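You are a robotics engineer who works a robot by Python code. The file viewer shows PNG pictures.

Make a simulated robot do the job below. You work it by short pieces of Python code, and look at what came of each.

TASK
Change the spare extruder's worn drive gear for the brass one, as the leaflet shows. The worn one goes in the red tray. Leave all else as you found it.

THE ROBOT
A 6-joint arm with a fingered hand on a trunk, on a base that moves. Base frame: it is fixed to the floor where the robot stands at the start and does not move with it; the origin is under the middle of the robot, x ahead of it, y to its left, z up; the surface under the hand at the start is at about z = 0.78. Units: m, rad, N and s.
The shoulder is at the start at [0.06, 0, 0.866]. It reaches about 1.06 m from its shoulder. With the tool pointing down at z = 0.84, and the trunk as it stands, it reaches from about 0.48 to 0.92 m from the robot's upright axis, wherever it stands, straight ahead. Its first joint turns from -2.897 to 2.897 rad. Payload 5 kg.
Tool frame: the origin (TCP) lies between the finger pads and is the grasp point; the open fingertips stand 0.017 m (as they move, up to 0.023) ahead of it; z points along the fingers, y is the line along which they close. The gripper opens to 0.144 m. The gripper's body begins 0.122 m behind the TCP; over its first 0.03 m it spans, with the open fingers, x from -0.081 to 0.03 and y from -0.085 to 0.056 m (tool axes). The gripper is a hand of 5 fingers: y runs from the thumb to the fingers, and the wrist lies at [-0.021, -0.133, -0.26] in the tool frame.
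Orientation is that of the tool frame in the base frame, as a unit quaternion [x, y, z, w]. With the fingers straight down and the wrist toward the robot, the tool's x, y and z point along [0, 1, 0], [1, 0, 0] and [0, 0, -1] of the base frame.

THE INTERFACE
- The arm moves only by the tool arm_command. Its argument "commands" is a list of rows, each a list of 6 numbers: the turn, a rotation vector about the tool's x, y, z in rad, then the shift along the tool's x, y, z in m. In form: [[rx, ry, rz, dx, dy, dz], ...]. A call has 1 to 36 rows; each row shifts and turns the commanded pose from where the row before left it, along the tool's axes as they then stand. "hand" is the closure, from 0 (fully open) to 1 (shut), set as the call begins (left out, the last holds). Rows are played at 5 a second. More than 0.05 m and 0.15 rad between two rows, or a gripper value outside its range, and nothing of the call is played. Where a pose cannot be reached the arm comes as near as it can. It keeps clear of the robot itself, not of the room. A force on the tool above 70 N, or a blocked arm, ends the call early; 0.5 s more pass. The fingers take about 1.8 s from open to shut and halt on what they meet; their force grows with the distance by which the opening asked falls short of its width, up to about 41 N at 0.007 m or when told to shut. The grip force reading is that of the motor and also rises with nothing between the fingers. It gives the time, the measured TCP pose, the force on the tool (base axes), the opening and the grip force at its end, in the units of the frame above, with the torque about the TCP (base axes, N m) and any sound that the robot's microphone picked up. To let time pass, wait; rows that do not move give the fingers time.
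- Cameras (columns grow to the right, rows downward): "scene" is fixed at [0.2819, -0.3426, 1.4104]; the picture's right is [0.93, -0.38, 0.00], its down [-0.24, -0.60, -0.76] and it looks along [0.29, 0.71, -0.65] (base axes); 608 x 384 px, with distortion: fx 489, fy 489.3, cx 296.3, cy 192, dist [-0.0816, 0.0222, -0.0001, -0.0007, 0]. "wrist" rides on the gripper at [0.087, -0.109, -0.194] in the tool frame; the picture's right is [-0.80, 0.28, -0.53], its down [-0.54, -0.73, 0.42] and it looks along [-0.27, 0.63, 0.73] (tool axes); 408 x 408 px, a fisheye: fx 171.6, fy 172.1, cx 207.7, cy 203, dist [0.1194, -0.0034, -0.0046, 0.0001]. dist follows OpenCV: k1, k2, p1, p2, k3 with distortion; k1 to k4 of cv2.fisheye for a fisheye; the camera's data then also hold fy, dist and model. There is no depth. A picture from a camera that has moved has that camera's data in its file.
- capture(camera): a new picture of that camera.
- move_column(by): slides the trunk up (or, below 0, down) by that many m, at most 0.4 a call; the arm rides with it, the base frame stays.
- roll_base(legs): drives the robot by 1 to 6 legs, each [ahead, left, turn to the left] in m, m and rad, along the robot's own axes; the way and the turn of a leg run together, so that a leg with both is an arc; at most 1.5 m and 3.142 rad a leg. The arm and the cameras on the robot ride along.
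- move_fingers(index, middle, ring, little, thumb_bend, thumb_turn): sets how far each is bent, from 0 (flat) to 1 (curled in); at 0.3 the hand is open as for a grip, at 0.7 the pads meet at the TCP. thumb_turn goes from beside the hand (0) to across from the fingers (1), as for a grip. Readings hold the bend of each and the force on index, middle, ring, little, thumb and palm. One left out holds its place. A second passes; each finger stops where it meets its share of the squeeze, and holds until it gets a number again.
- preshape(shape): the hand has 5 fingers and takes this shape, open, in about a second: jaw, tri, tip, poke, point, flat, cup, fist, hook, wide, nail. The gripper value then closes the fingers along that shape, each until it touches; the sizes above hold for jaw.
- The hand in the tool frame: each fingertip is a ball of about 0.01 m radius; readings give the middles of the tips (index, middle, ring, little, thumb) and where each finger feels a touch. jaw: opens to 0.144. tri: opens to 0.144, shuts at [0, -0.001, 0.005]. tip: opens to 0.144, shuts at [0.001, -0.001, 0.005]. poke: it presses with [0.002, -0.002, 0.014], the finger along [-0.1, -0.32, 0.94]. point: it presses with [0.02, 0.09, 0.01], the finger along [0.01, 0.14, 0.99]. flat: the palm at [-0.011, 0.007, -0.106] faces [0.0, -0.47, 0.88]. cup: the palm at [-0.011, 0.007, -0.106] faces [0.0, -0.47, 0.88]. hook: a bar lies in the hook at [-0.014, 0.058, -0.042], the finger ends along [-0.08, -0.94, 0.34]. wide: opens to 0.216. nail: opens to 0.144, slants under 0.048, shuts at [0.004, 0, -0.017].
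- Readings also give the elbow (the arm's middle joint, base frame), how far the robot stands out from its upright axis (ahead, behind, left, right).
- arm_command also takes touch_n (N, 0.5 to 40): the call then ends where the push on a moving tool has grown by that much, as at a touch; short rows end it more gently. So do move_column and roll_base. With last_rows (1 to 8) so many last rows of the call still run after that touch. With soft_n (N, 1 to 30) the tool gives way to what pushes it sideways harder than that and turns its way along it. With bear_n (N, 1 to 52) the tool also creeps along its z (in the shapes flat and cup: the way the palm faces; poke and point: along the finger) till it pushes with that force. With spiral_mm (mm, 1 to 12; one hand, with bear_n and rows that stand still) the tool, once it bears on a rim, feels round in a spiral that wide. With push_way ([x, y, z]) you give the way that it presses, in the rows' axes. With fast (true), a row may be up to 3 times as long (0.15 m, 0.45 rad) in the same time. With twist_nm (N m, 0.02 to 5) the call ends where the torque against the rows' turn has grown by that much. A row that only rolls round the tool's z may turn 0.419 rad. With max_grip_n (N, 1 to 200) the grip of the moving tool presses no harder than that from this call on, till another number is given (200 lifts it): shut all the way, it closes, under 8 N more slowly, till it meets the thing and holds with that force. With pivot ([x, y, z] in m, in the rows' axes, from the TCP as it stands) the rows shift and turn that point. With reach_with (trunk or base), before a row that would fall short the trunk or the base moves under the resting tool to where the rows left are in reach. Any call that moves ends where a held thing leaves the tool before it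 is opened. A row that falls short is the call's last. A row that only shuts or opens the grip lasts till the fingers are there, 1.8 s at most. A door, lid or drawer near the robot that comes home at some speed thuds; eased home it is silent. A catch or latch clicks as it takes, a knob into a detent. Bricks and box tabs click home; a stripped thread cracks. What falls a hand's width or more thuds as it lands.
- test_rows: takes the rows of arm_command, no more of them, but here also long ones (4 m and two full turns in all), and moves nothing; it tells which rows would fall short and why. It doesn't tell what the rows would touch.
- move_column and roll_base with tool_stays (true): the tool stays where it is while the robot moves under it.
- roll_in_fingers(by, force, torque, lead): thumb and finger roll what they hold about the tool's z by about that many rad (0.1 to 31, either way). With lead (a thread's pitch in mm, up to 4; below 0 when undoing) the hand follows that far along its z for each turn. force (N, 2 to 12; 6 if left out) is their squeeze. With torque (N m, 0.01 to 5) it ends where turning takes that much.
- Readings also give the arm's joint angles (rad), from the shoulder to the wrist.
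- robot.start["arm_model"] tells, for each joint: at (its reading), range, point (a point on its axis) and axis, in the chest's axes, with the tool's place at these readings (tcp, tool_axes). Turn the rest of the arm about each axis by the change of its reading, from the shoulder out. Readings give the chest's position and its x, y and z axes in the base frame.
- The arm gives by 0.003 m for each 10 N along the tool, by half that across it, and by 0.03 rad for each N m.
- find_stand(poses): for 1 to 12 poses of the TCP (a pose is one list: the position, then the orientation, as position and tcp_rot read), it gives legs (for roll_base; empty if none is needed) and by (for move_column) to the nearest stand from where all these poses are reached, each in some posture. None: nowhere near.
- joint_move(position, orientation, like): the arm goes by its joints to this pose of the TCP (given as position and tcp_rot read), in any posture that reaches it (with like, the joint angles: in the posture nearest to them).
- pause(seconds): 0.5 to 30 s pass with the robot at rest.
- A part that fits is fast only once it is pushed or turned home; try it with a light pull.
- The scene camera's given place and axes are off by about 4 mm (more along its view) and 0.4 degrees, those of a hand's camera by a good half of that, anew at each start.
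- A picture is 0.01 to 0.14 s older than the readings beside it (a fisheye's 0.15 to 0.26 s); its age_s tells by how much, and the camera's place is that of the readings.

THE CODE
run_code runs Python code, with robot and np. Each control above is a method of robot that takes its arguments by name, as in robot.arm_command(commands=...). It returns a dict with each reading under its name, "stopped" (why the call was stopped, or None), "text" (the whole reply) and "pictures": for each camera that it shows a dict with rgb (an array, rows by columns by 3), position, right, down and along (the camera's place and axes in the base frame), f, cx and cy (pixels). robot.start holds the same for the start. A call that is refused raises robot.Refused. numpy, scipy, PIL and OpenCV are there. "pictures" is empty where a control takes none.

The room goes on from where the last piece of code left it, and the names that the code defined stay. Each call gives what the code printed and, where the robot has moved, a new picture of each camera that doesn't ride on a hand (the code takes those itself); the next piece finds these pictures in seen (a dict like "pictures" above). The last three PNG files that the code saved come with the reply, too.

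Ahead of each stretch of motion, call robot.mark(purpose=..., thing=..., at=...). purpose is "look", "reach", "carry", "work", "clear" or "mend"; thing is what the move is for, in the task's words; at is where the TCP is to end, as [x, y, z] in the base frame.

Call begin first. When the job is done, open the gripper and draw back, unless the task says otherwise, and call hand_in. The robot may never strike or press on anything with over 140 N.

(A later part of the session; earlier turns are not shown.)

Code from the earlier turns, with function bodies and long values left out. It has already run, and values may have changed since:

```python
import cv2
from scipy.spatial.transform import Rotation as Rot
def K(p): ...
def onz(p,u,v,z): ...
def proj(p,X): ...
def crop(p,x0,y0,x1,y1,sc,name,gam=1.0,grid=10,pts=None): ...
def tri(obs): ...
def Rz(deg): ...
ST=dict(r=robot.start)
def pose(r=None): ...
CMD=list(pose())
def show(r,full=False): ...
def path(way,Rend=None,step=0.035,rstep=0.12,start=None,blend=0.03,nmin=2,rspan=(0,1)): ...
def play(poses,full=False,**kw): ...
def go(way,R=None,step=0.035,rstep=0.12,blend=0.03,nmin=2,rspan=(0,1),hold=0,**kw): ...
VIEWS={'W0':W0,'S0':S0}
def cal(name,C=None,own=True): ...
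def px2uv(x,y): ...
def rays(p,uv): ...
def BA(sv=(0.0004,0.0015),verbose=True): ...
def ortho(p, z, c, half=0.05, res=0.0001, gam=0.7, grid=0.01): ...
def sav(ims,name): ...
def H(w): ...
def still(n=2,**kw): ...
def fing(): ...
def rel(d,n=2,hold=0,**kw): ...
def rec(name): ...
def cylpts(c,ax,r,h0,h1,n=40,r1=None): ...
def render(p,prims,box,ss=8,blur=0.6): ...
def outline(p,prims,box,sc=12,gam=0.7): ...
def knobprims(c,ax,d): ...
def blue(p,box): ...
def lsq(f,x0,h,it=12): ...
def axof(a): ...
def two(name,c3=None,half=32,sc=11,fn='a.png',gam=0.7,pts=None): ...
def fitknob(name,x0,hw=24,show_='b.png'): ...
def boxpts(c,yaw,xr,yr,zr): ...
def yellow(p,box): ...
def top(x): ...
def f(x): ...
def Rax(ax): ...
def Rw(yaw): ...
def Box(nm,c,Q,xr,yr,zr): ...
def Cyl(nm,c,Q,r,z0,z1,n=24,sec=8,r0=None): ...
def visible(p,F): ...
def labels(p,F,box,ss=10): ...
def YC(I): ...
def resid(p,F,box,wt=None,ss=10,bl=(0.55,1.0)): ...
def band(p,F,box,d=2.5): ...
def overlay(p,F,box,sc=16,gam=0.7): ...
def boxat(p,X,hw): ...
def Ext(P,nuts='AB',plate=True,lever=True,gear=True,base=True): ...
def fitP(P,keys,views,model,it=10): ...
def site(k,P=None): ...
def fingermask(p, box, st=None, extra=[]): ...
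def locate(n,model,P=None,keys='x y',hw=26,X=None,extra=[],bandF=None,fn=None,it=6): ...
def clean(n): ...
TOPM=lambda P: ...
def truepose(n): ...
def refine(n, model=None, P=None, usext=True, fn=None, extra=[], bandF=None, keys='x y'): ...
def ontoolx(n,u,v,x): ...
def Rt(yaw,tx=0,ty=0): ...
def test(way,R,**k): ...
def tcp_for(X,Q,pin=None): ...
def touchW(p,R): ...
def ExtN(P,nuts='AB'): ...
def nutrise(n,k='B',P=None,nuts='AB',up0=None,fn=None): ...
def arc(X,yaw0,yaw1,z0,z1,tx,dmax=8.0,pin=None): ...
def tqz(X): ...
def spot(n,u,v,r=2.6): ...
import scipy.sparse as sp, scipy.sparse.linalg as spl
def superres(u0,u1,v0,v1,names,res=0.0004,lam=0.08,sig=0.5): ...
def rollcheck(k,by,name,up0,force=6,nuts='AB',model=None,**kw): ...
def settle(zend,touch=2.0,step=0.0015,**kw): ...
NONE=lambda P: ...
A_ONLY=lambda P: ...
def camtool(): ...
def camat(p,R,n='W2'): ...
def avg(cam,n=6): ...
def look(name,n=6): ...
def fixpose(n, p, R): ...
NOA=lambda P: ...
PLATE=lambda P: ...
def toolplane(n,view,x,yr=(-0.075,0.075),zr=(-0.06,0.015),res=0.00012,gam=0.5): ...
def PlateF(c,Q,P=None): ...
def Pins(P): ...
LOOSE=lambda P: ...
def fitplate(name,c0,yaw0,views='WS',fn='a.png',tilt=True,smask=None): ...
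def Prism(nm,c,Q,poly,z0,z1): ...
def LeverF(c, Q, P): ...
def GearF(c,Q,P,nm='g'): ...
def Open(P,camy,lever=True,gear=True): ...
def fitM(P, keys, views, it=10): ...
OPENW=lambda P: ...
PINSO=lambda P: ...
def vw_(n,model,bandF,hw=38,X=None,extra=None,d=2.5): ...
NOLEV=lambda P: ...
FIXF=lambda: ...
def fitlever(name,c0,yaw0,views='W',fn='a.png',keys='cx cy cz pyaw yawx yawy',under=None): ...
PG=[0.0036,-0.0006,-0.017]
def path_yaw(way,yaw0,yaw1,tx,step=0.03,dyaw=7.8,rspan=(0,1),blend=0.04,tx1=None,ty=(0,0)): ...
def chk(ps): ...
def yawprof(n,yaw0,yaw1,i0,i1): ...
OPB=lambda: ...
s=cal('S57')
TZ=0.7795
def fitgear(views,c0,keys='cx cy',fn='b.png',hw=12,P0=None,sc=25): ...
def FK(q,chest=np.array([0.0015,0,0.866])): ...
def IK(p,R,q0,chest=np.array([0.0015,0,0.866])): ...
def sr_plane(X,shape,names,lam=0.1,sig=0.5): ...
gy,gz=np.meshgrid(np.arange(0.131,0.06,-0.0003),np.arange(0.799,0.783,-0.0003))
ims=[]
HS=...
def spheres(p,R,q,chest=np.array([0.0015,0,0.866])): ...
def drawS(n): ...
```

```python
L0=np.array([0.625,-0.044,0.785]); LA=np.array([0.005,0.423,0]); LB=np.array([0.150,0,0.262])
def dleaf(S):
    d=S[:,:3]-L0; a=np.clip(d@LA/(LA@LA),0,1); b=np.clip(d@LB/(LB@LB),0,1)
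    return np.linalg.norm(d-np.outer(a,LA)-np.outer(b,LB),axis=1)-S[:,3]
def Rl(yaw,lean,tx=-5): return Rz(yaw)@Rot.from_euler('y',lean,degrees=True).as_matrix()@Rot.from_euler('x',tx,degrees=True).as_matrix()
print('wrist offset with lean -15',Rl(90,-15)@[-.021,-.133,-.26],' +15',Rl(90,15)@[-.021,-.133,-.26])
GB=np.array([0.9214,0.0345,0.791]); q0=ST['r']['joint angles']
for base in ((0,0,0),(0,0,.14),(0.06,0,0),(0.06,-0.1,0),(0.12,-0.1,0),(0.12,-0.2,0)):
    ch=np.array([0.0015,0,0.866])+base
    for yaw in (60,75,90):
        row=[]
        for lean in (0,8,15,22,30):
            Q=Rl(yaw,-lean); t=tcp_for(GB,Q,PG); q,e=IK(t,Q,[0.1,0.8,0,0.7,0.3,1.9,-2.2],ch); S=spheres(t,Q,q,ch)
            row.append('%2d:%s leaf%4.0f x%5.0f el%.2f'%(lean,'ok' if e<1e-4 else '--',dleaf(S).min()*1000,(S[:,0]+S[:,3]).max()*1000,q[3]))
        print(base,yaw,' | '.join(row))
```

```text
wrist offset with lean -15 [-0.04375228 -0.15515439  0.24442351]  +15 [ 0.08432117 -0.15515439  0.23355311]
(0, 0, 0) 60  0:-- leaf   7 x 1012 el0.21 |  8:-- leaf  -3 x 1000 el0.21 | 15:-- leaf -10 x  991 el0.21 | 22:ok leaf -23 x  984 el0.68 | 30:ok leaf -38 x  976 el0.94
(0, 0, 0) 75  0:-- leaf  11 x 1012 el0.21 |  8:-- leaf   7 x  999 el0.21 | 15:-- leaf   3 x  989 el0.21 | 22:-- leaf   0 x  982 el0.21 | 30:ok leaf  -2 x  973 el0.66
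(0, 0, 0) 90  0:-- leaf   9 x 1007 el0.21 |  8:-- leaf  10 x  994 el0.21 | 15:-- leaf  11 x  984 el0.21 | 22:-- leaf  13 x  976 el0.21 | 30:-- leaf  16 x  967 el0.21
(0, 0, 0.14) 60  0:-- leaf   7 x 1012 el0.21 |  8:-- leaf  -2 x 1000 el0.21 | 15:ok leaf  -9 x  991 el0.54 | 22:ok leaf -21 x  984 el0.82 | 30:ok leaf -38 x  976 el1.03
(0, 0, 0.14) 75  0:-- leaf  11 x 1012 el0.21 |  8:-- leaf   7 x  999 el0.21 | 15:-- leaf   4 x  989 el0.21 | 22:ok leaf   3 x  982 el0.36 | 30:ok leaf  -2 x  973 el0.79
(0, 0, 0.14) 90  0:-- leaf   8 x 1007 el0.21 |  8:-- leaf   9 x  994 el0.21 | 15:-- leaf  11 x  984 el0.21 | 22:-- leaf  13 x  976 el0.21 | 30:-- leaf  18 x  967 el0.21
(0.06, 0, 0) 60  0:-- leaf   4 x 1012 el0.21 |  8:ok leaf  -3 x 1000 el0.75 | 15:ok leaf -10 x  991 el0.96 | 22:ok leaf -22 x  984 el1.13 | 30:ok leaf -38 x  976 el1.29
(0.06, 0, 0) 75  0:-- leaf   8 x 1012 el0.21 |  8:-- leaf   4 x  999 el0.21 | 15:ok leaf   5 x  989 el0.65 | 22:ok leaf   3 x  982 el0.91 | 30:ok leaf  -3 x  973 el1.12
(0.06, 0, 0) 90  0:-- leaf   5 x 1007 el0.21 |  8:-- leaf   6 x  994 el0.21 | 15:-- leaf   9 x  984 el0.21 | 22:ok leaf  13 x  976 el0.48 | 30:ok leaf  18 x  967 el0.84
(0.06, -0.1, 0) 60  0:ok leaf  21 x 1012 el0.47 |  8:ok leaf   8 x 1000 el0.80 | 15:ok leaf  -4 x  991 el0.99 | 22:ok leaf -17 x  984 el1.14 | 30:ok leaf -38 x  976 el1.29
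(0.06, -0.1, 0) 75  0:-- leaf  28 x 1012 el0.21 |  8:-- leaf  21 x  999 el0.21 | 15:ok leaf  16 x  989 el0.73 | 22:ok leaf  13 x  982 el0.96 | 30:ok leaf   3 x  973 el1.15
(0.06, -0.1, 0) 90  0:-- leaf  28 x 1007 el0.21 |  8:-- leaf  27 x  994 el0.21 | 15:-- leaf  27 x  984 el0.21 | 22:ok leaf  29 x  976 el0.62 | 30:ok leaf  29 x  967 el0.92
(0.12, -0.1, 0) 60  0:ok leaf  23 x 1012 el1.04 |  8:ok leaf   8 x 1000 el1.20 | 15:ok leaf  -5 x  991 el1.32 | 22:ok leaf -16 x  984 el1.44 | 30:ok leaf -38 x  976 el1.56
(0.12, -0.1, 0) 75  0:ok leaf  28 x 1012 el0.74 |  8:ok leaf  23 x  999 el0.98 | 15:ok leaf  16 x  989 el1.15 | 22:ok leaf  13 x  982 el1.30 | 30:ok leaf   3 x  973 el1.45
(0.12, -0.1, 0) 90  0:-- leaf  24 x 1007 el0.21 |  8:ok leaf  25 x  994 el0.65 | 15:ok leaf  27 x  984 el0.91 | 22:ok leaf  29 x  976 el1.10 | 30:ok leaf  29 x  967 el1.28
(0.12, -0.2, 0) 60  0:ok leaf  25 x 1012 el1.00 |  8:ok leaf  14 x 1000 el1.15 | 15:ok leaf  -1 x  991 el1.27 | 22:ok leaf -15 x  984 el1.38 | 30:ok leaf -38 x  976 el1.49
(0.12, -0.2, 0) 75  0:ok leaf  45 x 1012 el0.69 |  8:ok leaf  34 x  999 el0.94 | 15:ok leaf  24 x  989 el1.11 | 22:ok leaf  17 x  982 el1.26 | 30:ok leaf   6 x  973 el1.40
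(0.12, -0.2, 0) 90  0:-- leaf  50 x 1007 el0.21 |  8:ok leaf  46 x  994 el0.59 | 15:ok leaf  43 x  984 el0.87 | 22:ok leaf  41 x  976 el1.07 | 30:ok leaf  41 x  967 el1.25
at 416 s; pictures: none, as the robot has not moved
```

```python
print('green/brown front corner',onz(cal('W0'),284,342.3,TZ),onz(cal('W44'),283.5,375,TZ),'back',onz(cal('W15'),320,347,TZ))
print('left corner',onz(cal('S57'),201.5,188.5,TZ),'front edge',onz(cal('S57'),272,383,TZ))
crop(VIEWS['S43'],160,130,300,384,4.5,'a.png',0.4,10)
print('leg feet',[onz(cal('S43'),u,v,0).round(3) for u,v in ((197,212),(249,371))])
for base in ((0.07,-0.15,0.15),(0.07,-0.2,0.15),(0.10,-0.05,0.15),(0.10,-0.05,0.3),(0.12,0,0.15),(0.12,0,0.3),(0.15,0.05,0.3)):
    ch=np.array([0.0015,0,0.866])+base
    for yaw in (80,90,100):
        row=[]
        for lean in (0,8,12,16,22):
            Q=Rl(yaw,-lean); t=tcp_for(GB,Q,PG); q,e=IK(t,Q,[0.1,0.8,0,0.7,0.3,1.9,-2.2],ch); S=spheres(t,Q,q,ch)
            row.append('%2d:%s leaf%4.0f x%5.0f el%.2f'%(lean,'ok' if e<1e-4 else '--',dleaf(S).min()*1000,(S[:,0]+S[:,3]).max()*1000,q[3]))
        print(base,yaw,' | '.join(row))
Q=Rl(90,-15); t=tcp_for(GB,Q,PG)
print(robot.find_stand(poses=[list(map(float,np.r_[t,Rot.from_matrix(Q).as_quat()]))])['text'])
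```

```text
green/brown front corner [ 0.38427589 -0.23202792  0.7795    ] [ 0.38551248 -0.23308597  0.7795    ] back [ 0.97700983 -0.2435697   0.7795    ]
left corner [0.40138187 0.43081457 0.7795    ] front edge [ 0.38601164 -0.01645245  0.7795    ]
leg feet [array([0.493, 1.238, 0.   ]), array([0.463, 0.451, 0.   ])]
(0.07, -0.15, 0.15) 80  0:-- leaf  37 x 1011 el0.21 |  8:ok leaf  32 x  998 el0.54 | 12:ok leaf  31 x  991 el0.73 | 16:ok leaf  26 x  987 el0.87 | 22:ok leaf  23 x  980 el1.04
(0.07, -0.15, 0.15) 90  0:-- leaf  37 x 1007 el0.21 |  8:-- leaf  35 x  994 el0.21 | 12:ok leaf  35 x  987 el0.29 | 16:ok leaf  35 x  983 el0.62 | 22:ok leaf  34 x  976 el0.86
(0.07, -0.15, 0.15) 100  0:-- leaf  34 x 1010 el0.21 |  8:-- leaf  36 x  993 el0.21 | 12:-- leaf  37 x  985 el0.21 | 16:-- leaf  39 x  978 el0.21 | 22:ok leaf  42 x  971 el0.58
(0.07, -0.2, 0.15) 80  0:-- leaf  46 x 1011 el0.21 |  8:ok leaf  39 x  998 el0.47 | 12:ok leaf  36 x  991 el0.69 | 16:ok leaf  31 x  987 el0.84 | 22:ok leaf  28 x  980 el1.01
(0.07, -0.2, 0.15) 90  0:-- leaf  47 x 1007 el0.21 |  8:-- leaf  44 x  994 el0.21 | 12:-- leaf  43 x  987 el0.21 | 16:ok leaf  42 x  983 el0.57 | 22:ok leaf  40 x  976 el0.83
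(0.07, -0.2, 0.15) 100  0:-- leaf  45 x 1010 el0.21 |  8:-- leaf  45 x  993 el0.21 | 12:-- leaf  46 x  985 el0.21 | 16:-- leaf  47 x  978 el0.21 | 22:ok leaf  49 x  971 el0.53
(0.1, -0.05, 0.15) 80  0:ok leaf  17 x 1011 el0.47 |  8:ok leaf  19 x  998 el0.85 | 12:ok leaf  20 x  991 el0.97 | 16:ok leaf  17 x  987 el1.07 | 22:ok leaf  13 x  980 el1.21
(0.1, -0.05, 0.15) 90  0:-- leaf  13 x 1007 el0.21 |  8:ok leaf  18 x  994 el0.56 | 12:ok leaf  22 x  987 el0.75 | 16:ok leaf  22 x  983 el0.89 | 22:ok leaf  25 x  976 el1.05
(0.1, -0.05, 0.15) 100  0:-- leaf   8 x 1010 el0.21 |  8:-- leaf  13 x  993 el0.21 | 12:ok leaf  16 x  985 el0.31 | 16:ok leaf  23 x  978 el0.62 | 22:ok leaf  28 x  971 el0.85
(0.1, -0.05, 0.3) 80  0:-- leaf  20 x 1011 el0.21 |  8:ok leaf  27 x  998 el0.72 | 12:ok leaf  28 x  991 el0.86 | 16:ok leaf  22 x  987 el0.97 | 22:ok leaf  16 x  980 el1.11
(0.1, -0.05, 0.3) 90  0:-- leaf  18 x 1007 el0.21 |  8:-- leaf  19 x  994 el0.21 | 12:ok leaf  28 x  987 el0.59 | 16:ok leaf  29 x  983 el0.76 | 22:ok leaf  29 x  976 el0.94
(0.1, -0.05, 0.3) 100  0:-- leaf  14 x 1010 el0.21 |  8:-- leaf  18 x  993 el0.21 | 12:-- leaf  20 x  985 el0.21 | 16:ok leaf  26 x  978 el0.36 | 22:ok leaf  33 x  971 el0.70
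(0.12, 0, 0.15) 80  0:ok leaf  11 x 1011 el0.67 |  8:ok leaf  15 x  998 el0.95 | 12:ok leaf  15 x  991 el1.06 | 16:ok leaf  13 x  987 el1.16 | 22:ok leaf   9 x  980 el1.28
(0.12, 0, 0.15) 90  0:-- leaf   2 x 1007 el0.21 |  8:ok leaf  12 x  994 el0.73 | 12:ok leaf  17 x  987 el0.87 | 16:ok leaf  17 x  983 el0.99 | 22:ok leaf  21 x  976 el1.13
(0.12, 0, 0.15) 100  0:-- leaf  -4 x 1010 el0.21 |  8:-- leaf   2 x  993 el0.21 | 12:ok leaf   8 x  985 el0.60 | 16:ok leaf  16 x  978 el0.77 | 22:ok leaf  22 x  971 el0.95
(0.12, 0, 0.3) 80  0:ok leaf  19 x 1011 el0.46 |  8:ok leaf  26 x  998 el0.84 | 12:ok leaf  26 x  991 el0.96 | 16:ok leaf  20 x  987 el1.06 | 22:ok leaf  13 x  980 el1.19
(0.12, 0, 0.3) 90  0:-- leaf   7 x 1007 el0.21 |  8:ok leaf  22 x  994 el0.56 | 12:ok leaf  27 x  987 el0.74 | 16:ok leaf  27 x  983 el0.88 | 22:ok leaf  26 x  976 el1.03
(0.12, 0, 0.3) 100  0:-- leaf   2 x 1010 el0.21 |  8:-- leaf   7 x  993 el0.21 | 12:ok leaf  12 x  985 el0.31 | 16:ok leaf  26 x  978 el0.61 | 22:ok leaf  30 x  971 el0.82
(0.15, 0.05, 0.3) 80  0:ok leaf  25 x 1011 el0.72 |  8:ok leaf  27 x  998 el0.99 | 12:ok leaf  26 x  991 el1.09 | 16:ok leaf  19 x  987 el1.18 | 22:ok leaf  11 x  980 el1.29
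(0.15, 0.05, 0.3) 90  0:ok leaf   1 x 1007 el0.23 |  8:ok leaf  28 x  994 el0.78 | 12:ok leaf  28 x  987 el0.91 | 16:ok leaf  27 x  983 el1.01 | 22:ok leaf  25 x  976 el1.14
(0.15, 0.05, 0.3) 100  0:-- leaf  -4 x 1010 el0.21 |  8:ok leaf  14 x  993 el0.45 | 12:ok leaf  23 x  985 el0.67 | 16:ok leaf  29 x  978 el0.81 | 22:-- leaf  29 x  971 el0.94
legs: [[0.225, 0.075, 0.0]]
by: 0.2
at 416 s; pictures: scene, a.png
```

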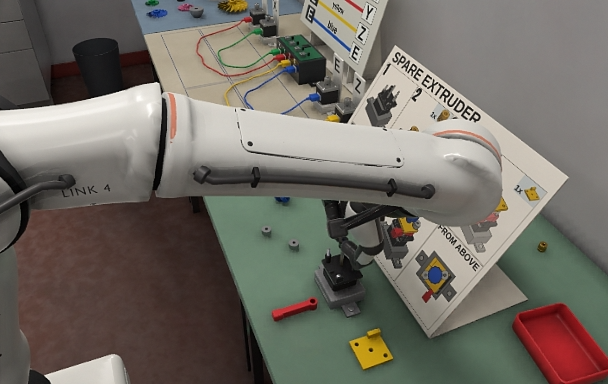

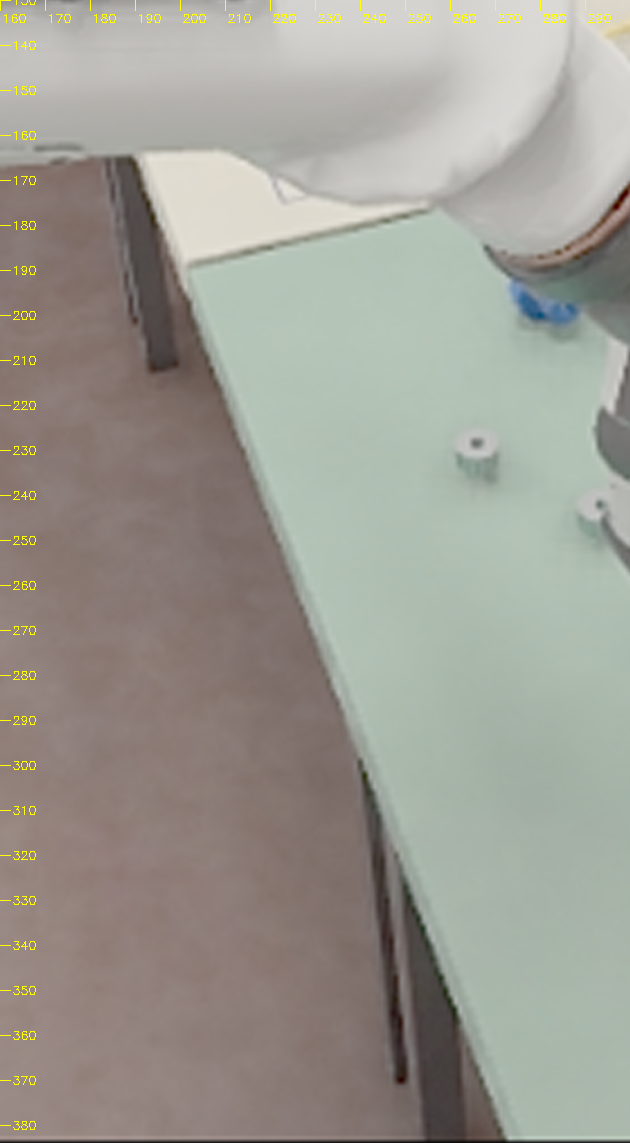

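```python
def clear_path(ps,base=(0,0,0),q=None):
    ch=np.array(ST['r']['chest position'])+base; q=ST['r']['joint angles'] if q is None else q; m=9;xm=0;em=0
    for t,Q in ps:
        q,e=IK(t,Q,q,ch); S=spheres(t,Q,q,ch); m=min(m,dleaf(S).min()); xm=max(xm,(S[:,0]+S[:,3]).max()); em=max(em,e)
    print('leaflet clearance %.0f mm, max x %.3f, ik err %.4f, last elbow %.2f'%(m*1000,xm,em,q[3])); return q
TRAY=np.array([0.791,-0.1345]); QT=Rt(82,-5)
robot.mark(purpose='carry',thing='worn drive gear',at=[0.795,-0.131,0.785])
c0=CMD[0].copy(); ps=path([[c0[0],c0[1]-0.01,0.888],[0.545,-0.06,0.885]],QT,step=0.03,blend=0.01)
q=clear_path(ps)
for f in (0.25,0.5,0.75,1): clear_path([(ps[-1][0]+f*np.array([0.09,-0.12,0]),QT)],f*np.array([0.09,-0.12,0]),q)
r=play(ps); fing()
pre=ST['r']
r=show(robot.roll_base(legs=[[0.09,-0.12,0.0]]),True); fing()
```

```text
leaflet clearance 83 mm, max x 0.630, ik err 0.0000, last elbow 1.59
leaflet clearance 69 mm, max x 0.652, ik err 0.0000, last elbow 1.59
leaflet clearance 69 mm, max x 0.675, ik err 0.0000, last elbow 1.59
leaflet clearance 84 mm, max x 0.697, ik err 0.0000, last elbow 1.59
leaflet clearance 95 mm, max x 0.720, ik err 0.0000, last elbow 1.59
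t 418.7 pos [ 0.545  -0.0611  0.884 ] yaw 82.09 tilt [0.79 4.76] F [-0.5, -0.5, 0.0] T [0.0, -0.03, 0.01] w 0.0098 ff [7.1, 0.0, 0.0, 0.0, 7.1, 0.1] stop None
tips tool [ 0.0041  0.0136 -0.0158] [ 0.0024 -0.0152 -0.0193] mid world [ 0.5414 -0.0629  0.9014] grip 10.0 {'touch': [[0.0033, 0.0064, -0.0171], None, None, None, [0.0039, -0.0066, -0.0178]]}
time_s: 420.3
position: [0.6353, -0.1848, 0.8848]
tcp_rot: [0.069, 0.997, 0.042, 0.003]
contact_force: [-0.5, 0.0, 0.5]
torque: [-0.02, 0.0, -0.02]
width: 0.0098
finger_force: 10.0
shape: nail
bend: [0.74, 1.0, 1.0, 1.0, 0.52, 1.0]
finger forces: [7.1, 0.0, 0.1, 0.1, 7.1, 0.0]
fingertips: [[0.0041, 0.0136, -0.0158], [-0.0122, -0.0027, -0.0823], [-0.0361, -0.0063, -0.0933], [-0.0514, -0.0077, -0.0998], [0.0024, -0.0152, -0.0193]]
touch: [[0.0027, 0.0068, -0.0171], -, -, -, [0.0036, -0.0075, -0.0186]]
joint angles: [0.424, 0.244, 0.0, 1.583, 0.086, 1.899, -2.562]
elbow: [0.2634, -0.1696, 1.1987]
trunk travel left (down, up): [-0.275, 0.315]
robot x, y, heading: [0.0944, -0.1222, 0.003]
stands out: [0.636, 0.319, 0.319, 0.319]
chest position: [0.0906, -0.1213, 0.8662]
chest axes: [[1.0, 0.0, -0.001], [0.0, 1.0, 0.0], [0.001, 0.0, 1.0]]
tips tool [ 0.0041  0.0136 -0.0158] [ 0.0024 -0.0152 -0.0193] mid world [ 0.6318 -0.1866  0.9022] grip 10.0 {'touch': [[0.0027, 0.0068, -0.0171], None, None, None, [0.0036, -0.0075, -0.0186]]}
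at 420 s; pictures: scene
```

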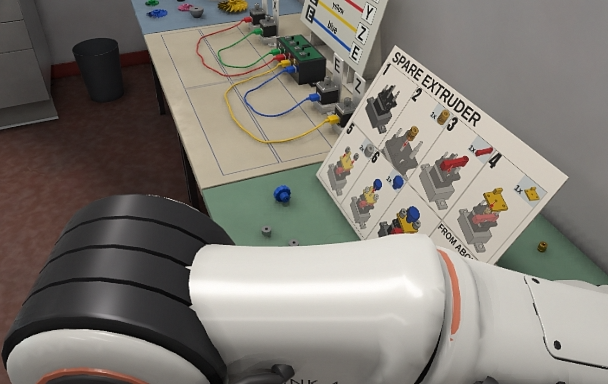

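```python
CMD[:]=pose()[0],QT
t=tcp_for([TRAY[0],TRAY[1]+0.002,0.838],QT,PG)
ps=path([[t[0]-0.01,t[1]-0.01,0.87],t],QT,step=0.028,blend=0.04); ps+=[ps[-1]]*2
clear_path(ps); chk(ps)
r=play(ps); fing()
look('58'); p,R=refine('W58')
crop(VIEWS['W58'],0,0,408,408,3.4,'a.png',0.6,20)
```

```text
leaflet clearance 52 mm, max x 0.880, ik err 0.0000, last elbow 1.09
12 rows, max 0.0 0.026 every row is in reach

t 423.0 pos [ 0.7954 -0.1305  0.8215] yaw 82.08 tilt [0.67 4.77] F [-0.9, -0.6, 0.3] T [0.03, -0.01, -0.02] w 0.0091 ff [7.6, 0.2, 0.0, 0.1, 7.6, 0.1] stop None
tips tool [ 0.0041  0.0136 -0.0158] [ 0.0024 -0.0152 -0.0193] mid world [ 0.7919 -0.1323  0.8389] grip 10.2 {'mean force': [-0.19, -0.13, 0.01], 'touch': [[0.0036, 0.0075, -0.0166], None, None, None, [0.0051, -0.0075, -0.0182]]}
W58 matches 31 corr [ 0.2  1.1 -0.6  0.3 -0.9 -1.4] true [ 795.2 -128.7  821.5] call [ 795.4 -130.5  821.5] cmd [ 794.9 -130.9  821.1] rot err deg [-0.11  0.03  0.03]
at 423 s; pictures: scene, a.png
```

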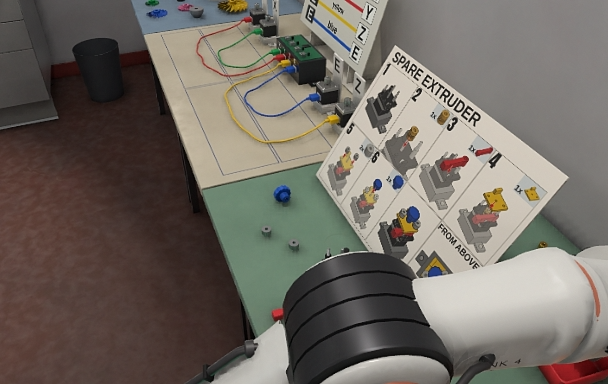

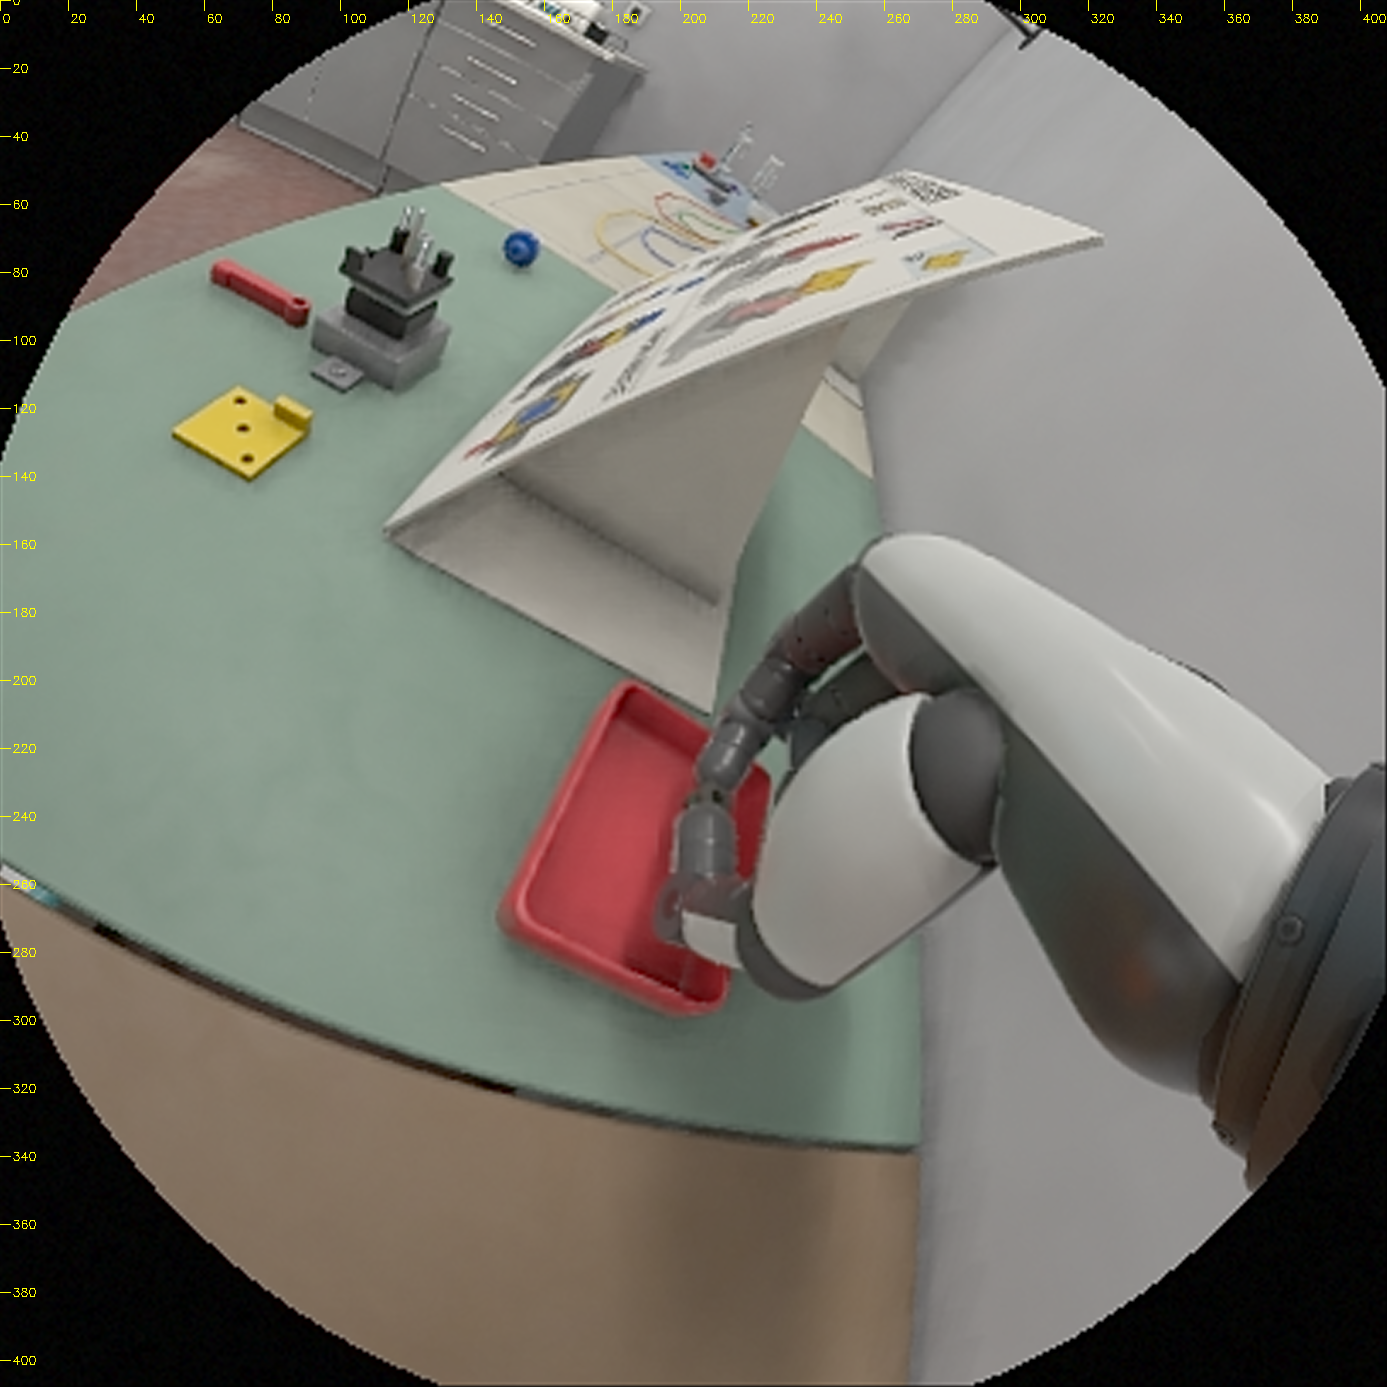

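```python
w=cal('W58')
print('brace',onz(w,147,139,TZ+.002).round(3),onz(w,211,178,TZ+.002).round(3),'foot',onz(w,209,209.5,TZ+.002).round(3))
print('table back edge',[onz(w,u,v,TZ).round(3) for u,v in ((257,140),(260,155),(270.5,290),(270.3,335))])
sav([crop(VIEWS['W58'],285,0,320,30,16,None,.7,5),crop(VIEWS['W57'],322,33,357,63,16,None,.7,5)],'a.png')
sav(ortho(w,.8096,TRAY,.08,0.00016,.7),'b.png')
sav([crop(VIEWS['W58'],250,0,305,55,12,None,1.3,5),crop(VIEWS['W57'],280,35,335,90,12,None,1.3,5)],'c.png')
```

```text
brace [0.654 0.047 0.782] [0.81  0.043 0.782] foot [ 0.817 -0.041  0.782]
table back edge [array([0.999, 0.436, 0.78 ]), array([1.001, 0.323, 0.78 ]), array([ 0.987, -0.154,  0.78 ]), array([ 0.984, -0.239,  0.78 ])]
at 423 s; pictures: a.png, b.png, c.png
```

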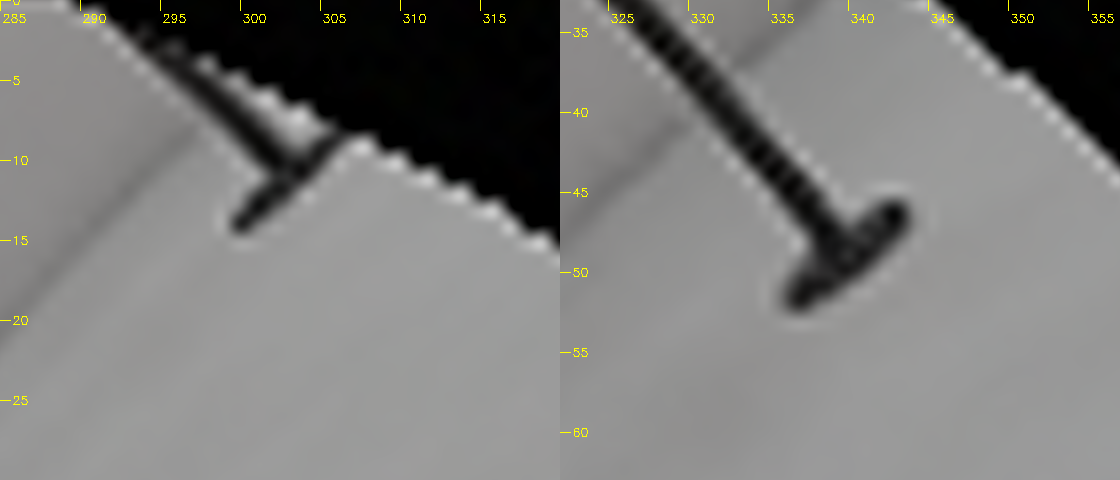

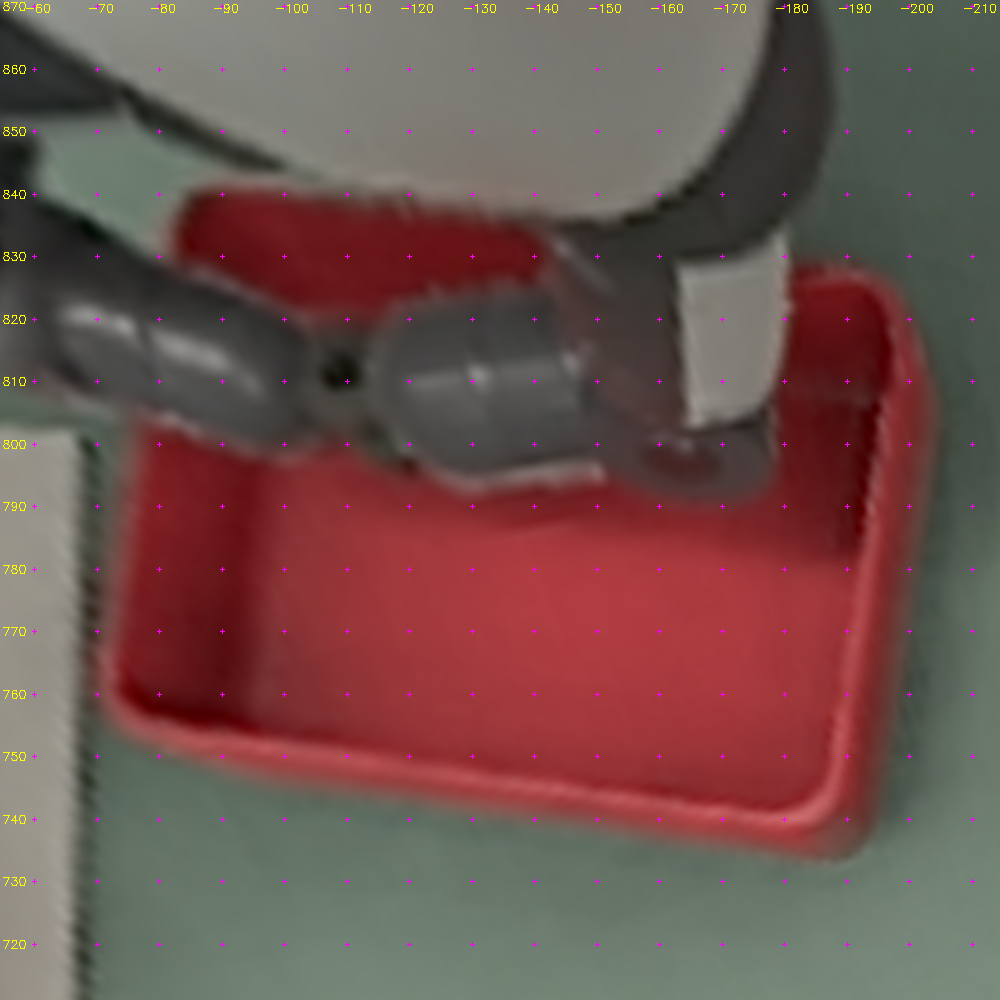

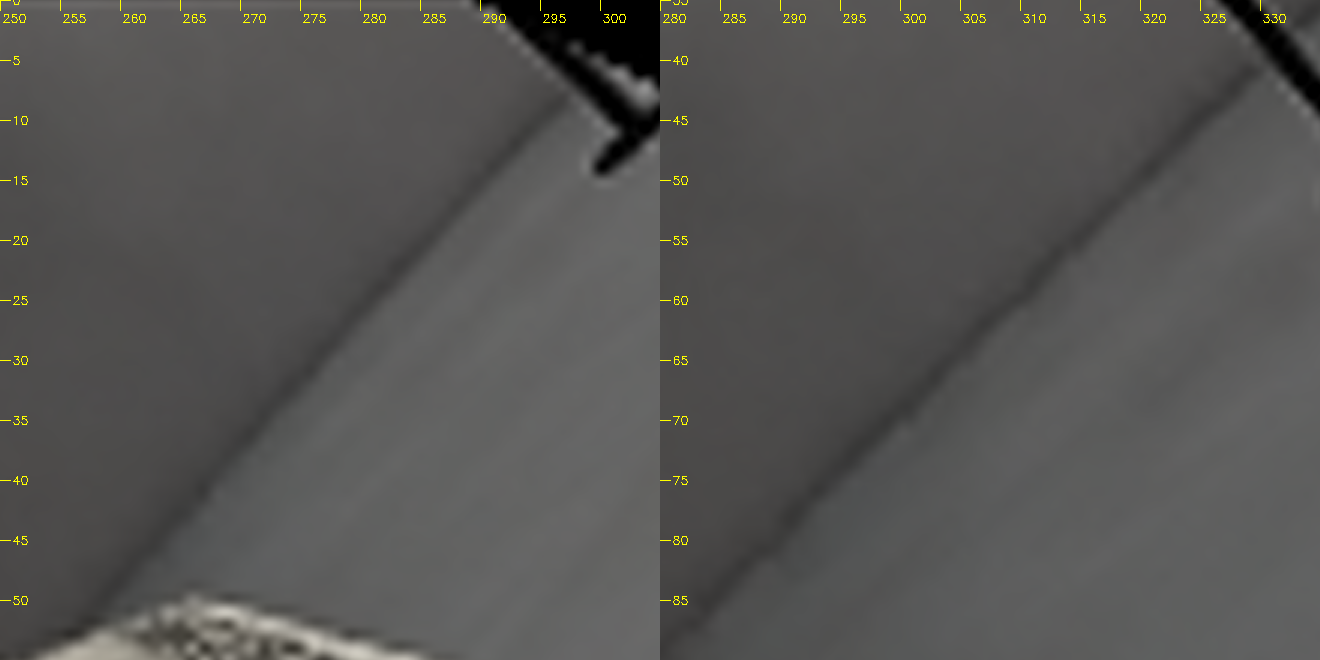

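```python
import inspect
print(pose(), CMD[0], np.round(CMD[1],3))
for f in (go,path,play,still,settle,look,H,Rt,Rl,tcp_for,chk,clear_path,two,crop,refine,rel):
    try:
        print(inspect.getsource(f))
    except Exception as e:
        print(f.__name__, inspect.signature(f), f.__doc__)
look('59')
from PIL import Image
Image.fromarray(VIEWS['W59']['rgb']).resize((816,816),Image.LANCZOS).save('/tmp/a.png')
Image.fromarray(VIEWS['S59']['rgb']).resize((1216,768),Image.LANCZOS).save('/tmp/b.png')
```

```text
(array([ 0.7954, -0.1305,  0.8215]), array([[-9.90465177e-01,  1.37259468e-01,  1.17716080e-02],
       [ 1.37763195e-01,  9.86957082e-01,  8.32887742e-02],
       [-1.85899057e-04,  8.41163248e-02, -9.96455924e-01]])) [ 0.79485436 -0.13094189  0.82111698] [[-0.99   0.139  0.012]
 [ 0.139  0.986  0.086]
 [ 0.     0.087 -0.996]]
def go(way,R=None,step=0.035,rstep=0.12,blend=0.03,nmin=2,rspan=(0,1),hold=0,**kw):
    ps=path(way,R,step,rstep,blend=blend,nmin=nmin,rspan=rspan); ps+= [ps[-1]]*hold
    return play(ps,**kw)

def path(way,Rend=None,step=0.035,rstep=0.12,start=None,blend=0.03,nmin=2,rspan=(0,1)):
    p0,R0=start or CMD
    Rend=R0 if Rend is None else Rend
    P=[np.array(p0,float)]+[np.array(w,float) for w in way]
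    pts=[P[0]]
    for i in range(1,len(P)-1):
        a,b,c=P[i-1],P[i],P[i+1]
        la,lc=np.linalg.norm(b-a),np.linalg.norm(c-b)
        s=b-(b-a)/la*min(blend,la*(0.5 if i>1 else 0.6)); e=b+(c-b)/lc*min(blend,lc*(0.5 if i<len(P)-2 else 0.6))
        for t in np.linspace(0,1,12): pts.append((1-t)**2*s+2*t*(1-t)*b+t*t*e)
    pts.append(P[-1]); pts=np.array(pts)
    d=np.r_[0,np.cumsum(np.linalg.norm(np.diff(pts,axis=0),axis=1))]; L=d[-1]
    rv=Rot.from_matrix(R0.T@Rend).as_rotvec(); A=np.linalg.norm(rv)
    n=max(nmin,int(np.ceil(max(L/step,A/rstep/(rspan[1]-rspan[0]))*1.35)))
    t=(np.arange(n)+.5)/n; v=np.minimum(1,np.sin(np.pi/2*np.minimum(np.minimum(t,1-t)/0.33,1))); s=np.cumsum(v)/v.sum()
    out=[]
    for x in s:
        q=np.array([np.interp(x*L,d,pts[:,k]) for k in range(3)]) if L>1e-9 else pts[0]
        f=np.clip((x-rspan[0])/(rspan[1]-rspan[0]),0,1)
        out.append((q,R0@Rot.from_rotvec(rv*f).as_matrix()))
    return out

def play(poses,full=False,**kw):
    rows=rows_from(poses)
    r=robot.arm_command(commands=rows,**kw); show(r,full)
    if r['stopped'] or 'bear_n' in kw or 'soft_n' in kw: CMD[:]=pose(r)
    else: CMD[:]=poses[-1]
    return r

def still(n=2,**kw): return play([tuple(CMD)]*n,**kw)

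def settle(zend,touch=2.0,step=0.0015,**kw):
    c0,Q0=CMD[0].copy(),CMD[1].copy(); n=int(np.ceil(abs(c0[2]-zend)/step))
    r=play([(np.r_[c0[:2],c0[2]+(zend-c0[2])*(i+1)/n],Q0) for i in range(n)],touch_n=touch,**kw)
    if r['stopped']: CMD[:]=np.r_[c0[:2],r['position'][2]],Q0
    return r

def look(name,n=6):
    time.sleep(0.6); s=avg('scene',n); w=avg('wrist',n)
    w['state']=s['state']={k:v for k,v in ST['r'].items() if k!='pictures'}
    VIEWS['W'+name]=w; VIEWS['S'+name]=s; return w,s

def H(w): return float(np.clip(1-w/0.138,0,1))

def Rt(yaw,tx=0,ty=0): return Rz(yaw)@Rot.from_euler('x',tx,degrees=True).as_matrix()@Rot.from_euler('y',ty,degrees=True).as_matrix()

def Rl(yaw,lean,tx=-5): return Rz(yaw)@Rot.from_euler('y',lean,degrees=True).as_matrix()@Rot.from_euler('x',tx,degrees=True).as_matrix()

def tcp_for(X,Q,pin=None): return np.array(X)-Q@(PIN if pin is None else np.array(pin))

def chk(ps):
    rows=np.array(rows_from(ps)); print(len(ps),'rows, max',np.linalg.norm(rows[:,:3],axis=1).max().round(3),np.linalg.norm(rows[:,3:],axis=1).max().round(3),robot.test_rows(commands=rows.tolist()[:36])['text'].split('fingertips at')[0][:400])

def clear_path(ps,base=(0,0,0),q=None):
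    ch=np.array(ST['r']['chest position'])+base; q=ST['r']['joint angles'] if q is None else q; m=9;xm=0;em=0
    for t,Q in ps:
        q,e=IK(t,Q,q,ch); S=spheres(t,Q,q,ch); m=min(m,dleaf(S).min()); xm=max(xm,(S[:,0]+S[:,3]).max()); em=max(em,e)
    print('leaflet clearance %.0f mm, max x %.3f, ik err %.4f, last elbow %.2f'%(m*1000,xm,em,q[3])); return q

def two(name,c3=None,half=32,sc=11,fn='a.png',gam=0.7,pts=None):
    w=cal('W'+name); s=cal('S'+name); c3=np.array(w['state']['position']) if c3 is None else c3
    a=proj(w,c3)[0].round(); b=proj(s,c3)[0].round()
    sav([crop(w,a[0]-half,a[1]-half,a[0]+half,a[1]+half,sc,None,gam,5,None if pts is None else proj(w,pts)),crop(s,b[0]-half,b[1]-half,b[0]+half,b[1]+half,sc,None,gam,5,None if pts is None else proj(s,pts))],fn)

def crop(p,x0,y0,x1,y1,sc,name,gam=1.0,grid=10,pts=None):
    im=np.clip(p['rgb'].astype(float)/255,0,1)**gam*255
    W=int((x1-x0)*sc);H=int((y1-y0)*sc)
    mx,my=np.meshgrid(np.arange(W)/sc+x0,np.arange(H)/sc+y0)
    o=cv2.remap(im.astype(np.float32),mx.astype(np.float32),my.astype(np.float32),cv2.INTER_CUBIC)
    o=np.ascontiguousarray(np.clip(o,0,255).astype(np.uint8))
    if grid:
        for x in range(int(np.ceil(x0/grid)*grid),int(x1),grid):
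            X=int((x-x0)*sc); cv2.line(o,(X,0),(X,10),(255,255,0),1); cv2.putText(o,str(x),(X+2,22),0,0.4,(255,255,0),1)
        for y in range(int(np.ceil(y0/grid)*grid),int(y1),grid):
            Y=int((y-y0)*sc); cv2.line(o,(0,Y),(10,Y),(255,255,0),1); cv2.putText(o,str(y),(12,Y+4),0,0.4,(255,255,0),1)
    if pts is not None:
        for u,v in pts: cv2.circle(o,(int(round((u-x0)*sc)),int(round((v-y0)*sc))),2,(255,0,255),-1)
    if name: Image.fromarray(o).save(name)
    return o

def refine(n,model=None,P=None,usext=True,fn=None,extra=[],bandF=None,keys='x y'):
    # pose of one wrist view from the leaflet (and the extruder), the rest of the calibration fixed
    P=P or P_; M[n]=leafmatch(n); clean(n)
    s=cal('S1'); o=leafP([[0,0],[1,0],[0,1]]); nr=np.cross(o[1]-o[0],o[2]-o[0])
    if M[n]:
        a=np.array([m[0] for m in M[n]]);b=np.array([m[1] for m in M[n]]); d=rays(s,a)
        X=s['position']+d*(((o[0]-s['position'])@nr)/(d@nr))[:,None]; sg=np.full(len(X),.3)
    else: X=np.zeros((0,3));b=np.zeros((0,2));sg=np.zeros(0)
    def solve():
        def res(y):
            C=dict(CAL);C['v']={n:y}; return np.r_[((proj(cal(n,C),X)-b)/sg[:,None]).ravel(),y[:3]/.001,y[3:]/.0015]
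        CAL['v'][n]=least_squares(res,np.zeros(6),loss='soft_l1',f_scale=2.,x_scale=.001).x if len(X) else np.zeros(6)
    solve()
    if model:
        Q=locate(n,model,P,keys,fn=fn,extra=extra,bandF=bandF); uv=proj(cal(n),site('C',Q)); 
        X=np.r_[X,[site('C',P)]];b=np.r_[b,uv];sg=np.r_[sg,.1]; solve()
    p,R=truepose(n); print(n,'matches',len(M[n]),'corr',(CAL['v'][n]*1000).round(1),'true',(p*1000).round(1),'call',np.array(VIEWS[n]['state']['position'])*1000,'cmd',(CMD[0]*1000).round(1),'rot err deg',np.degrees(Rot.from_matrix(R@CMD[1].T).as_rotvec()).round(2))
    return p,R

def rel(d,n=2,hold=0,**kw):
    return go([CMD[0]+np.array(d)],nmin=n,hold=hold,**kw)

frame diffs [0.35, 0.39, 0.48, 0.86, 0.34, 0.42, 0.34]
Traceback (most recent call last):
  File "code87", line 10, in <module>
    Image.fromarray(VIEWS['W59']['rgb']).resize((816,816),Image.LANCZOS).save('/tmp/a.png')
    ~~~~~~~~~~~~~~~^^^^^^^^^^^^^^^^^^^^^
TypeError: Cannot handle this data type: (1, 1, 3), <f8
at 423 s; pictures: none, as the robot has not moved
```

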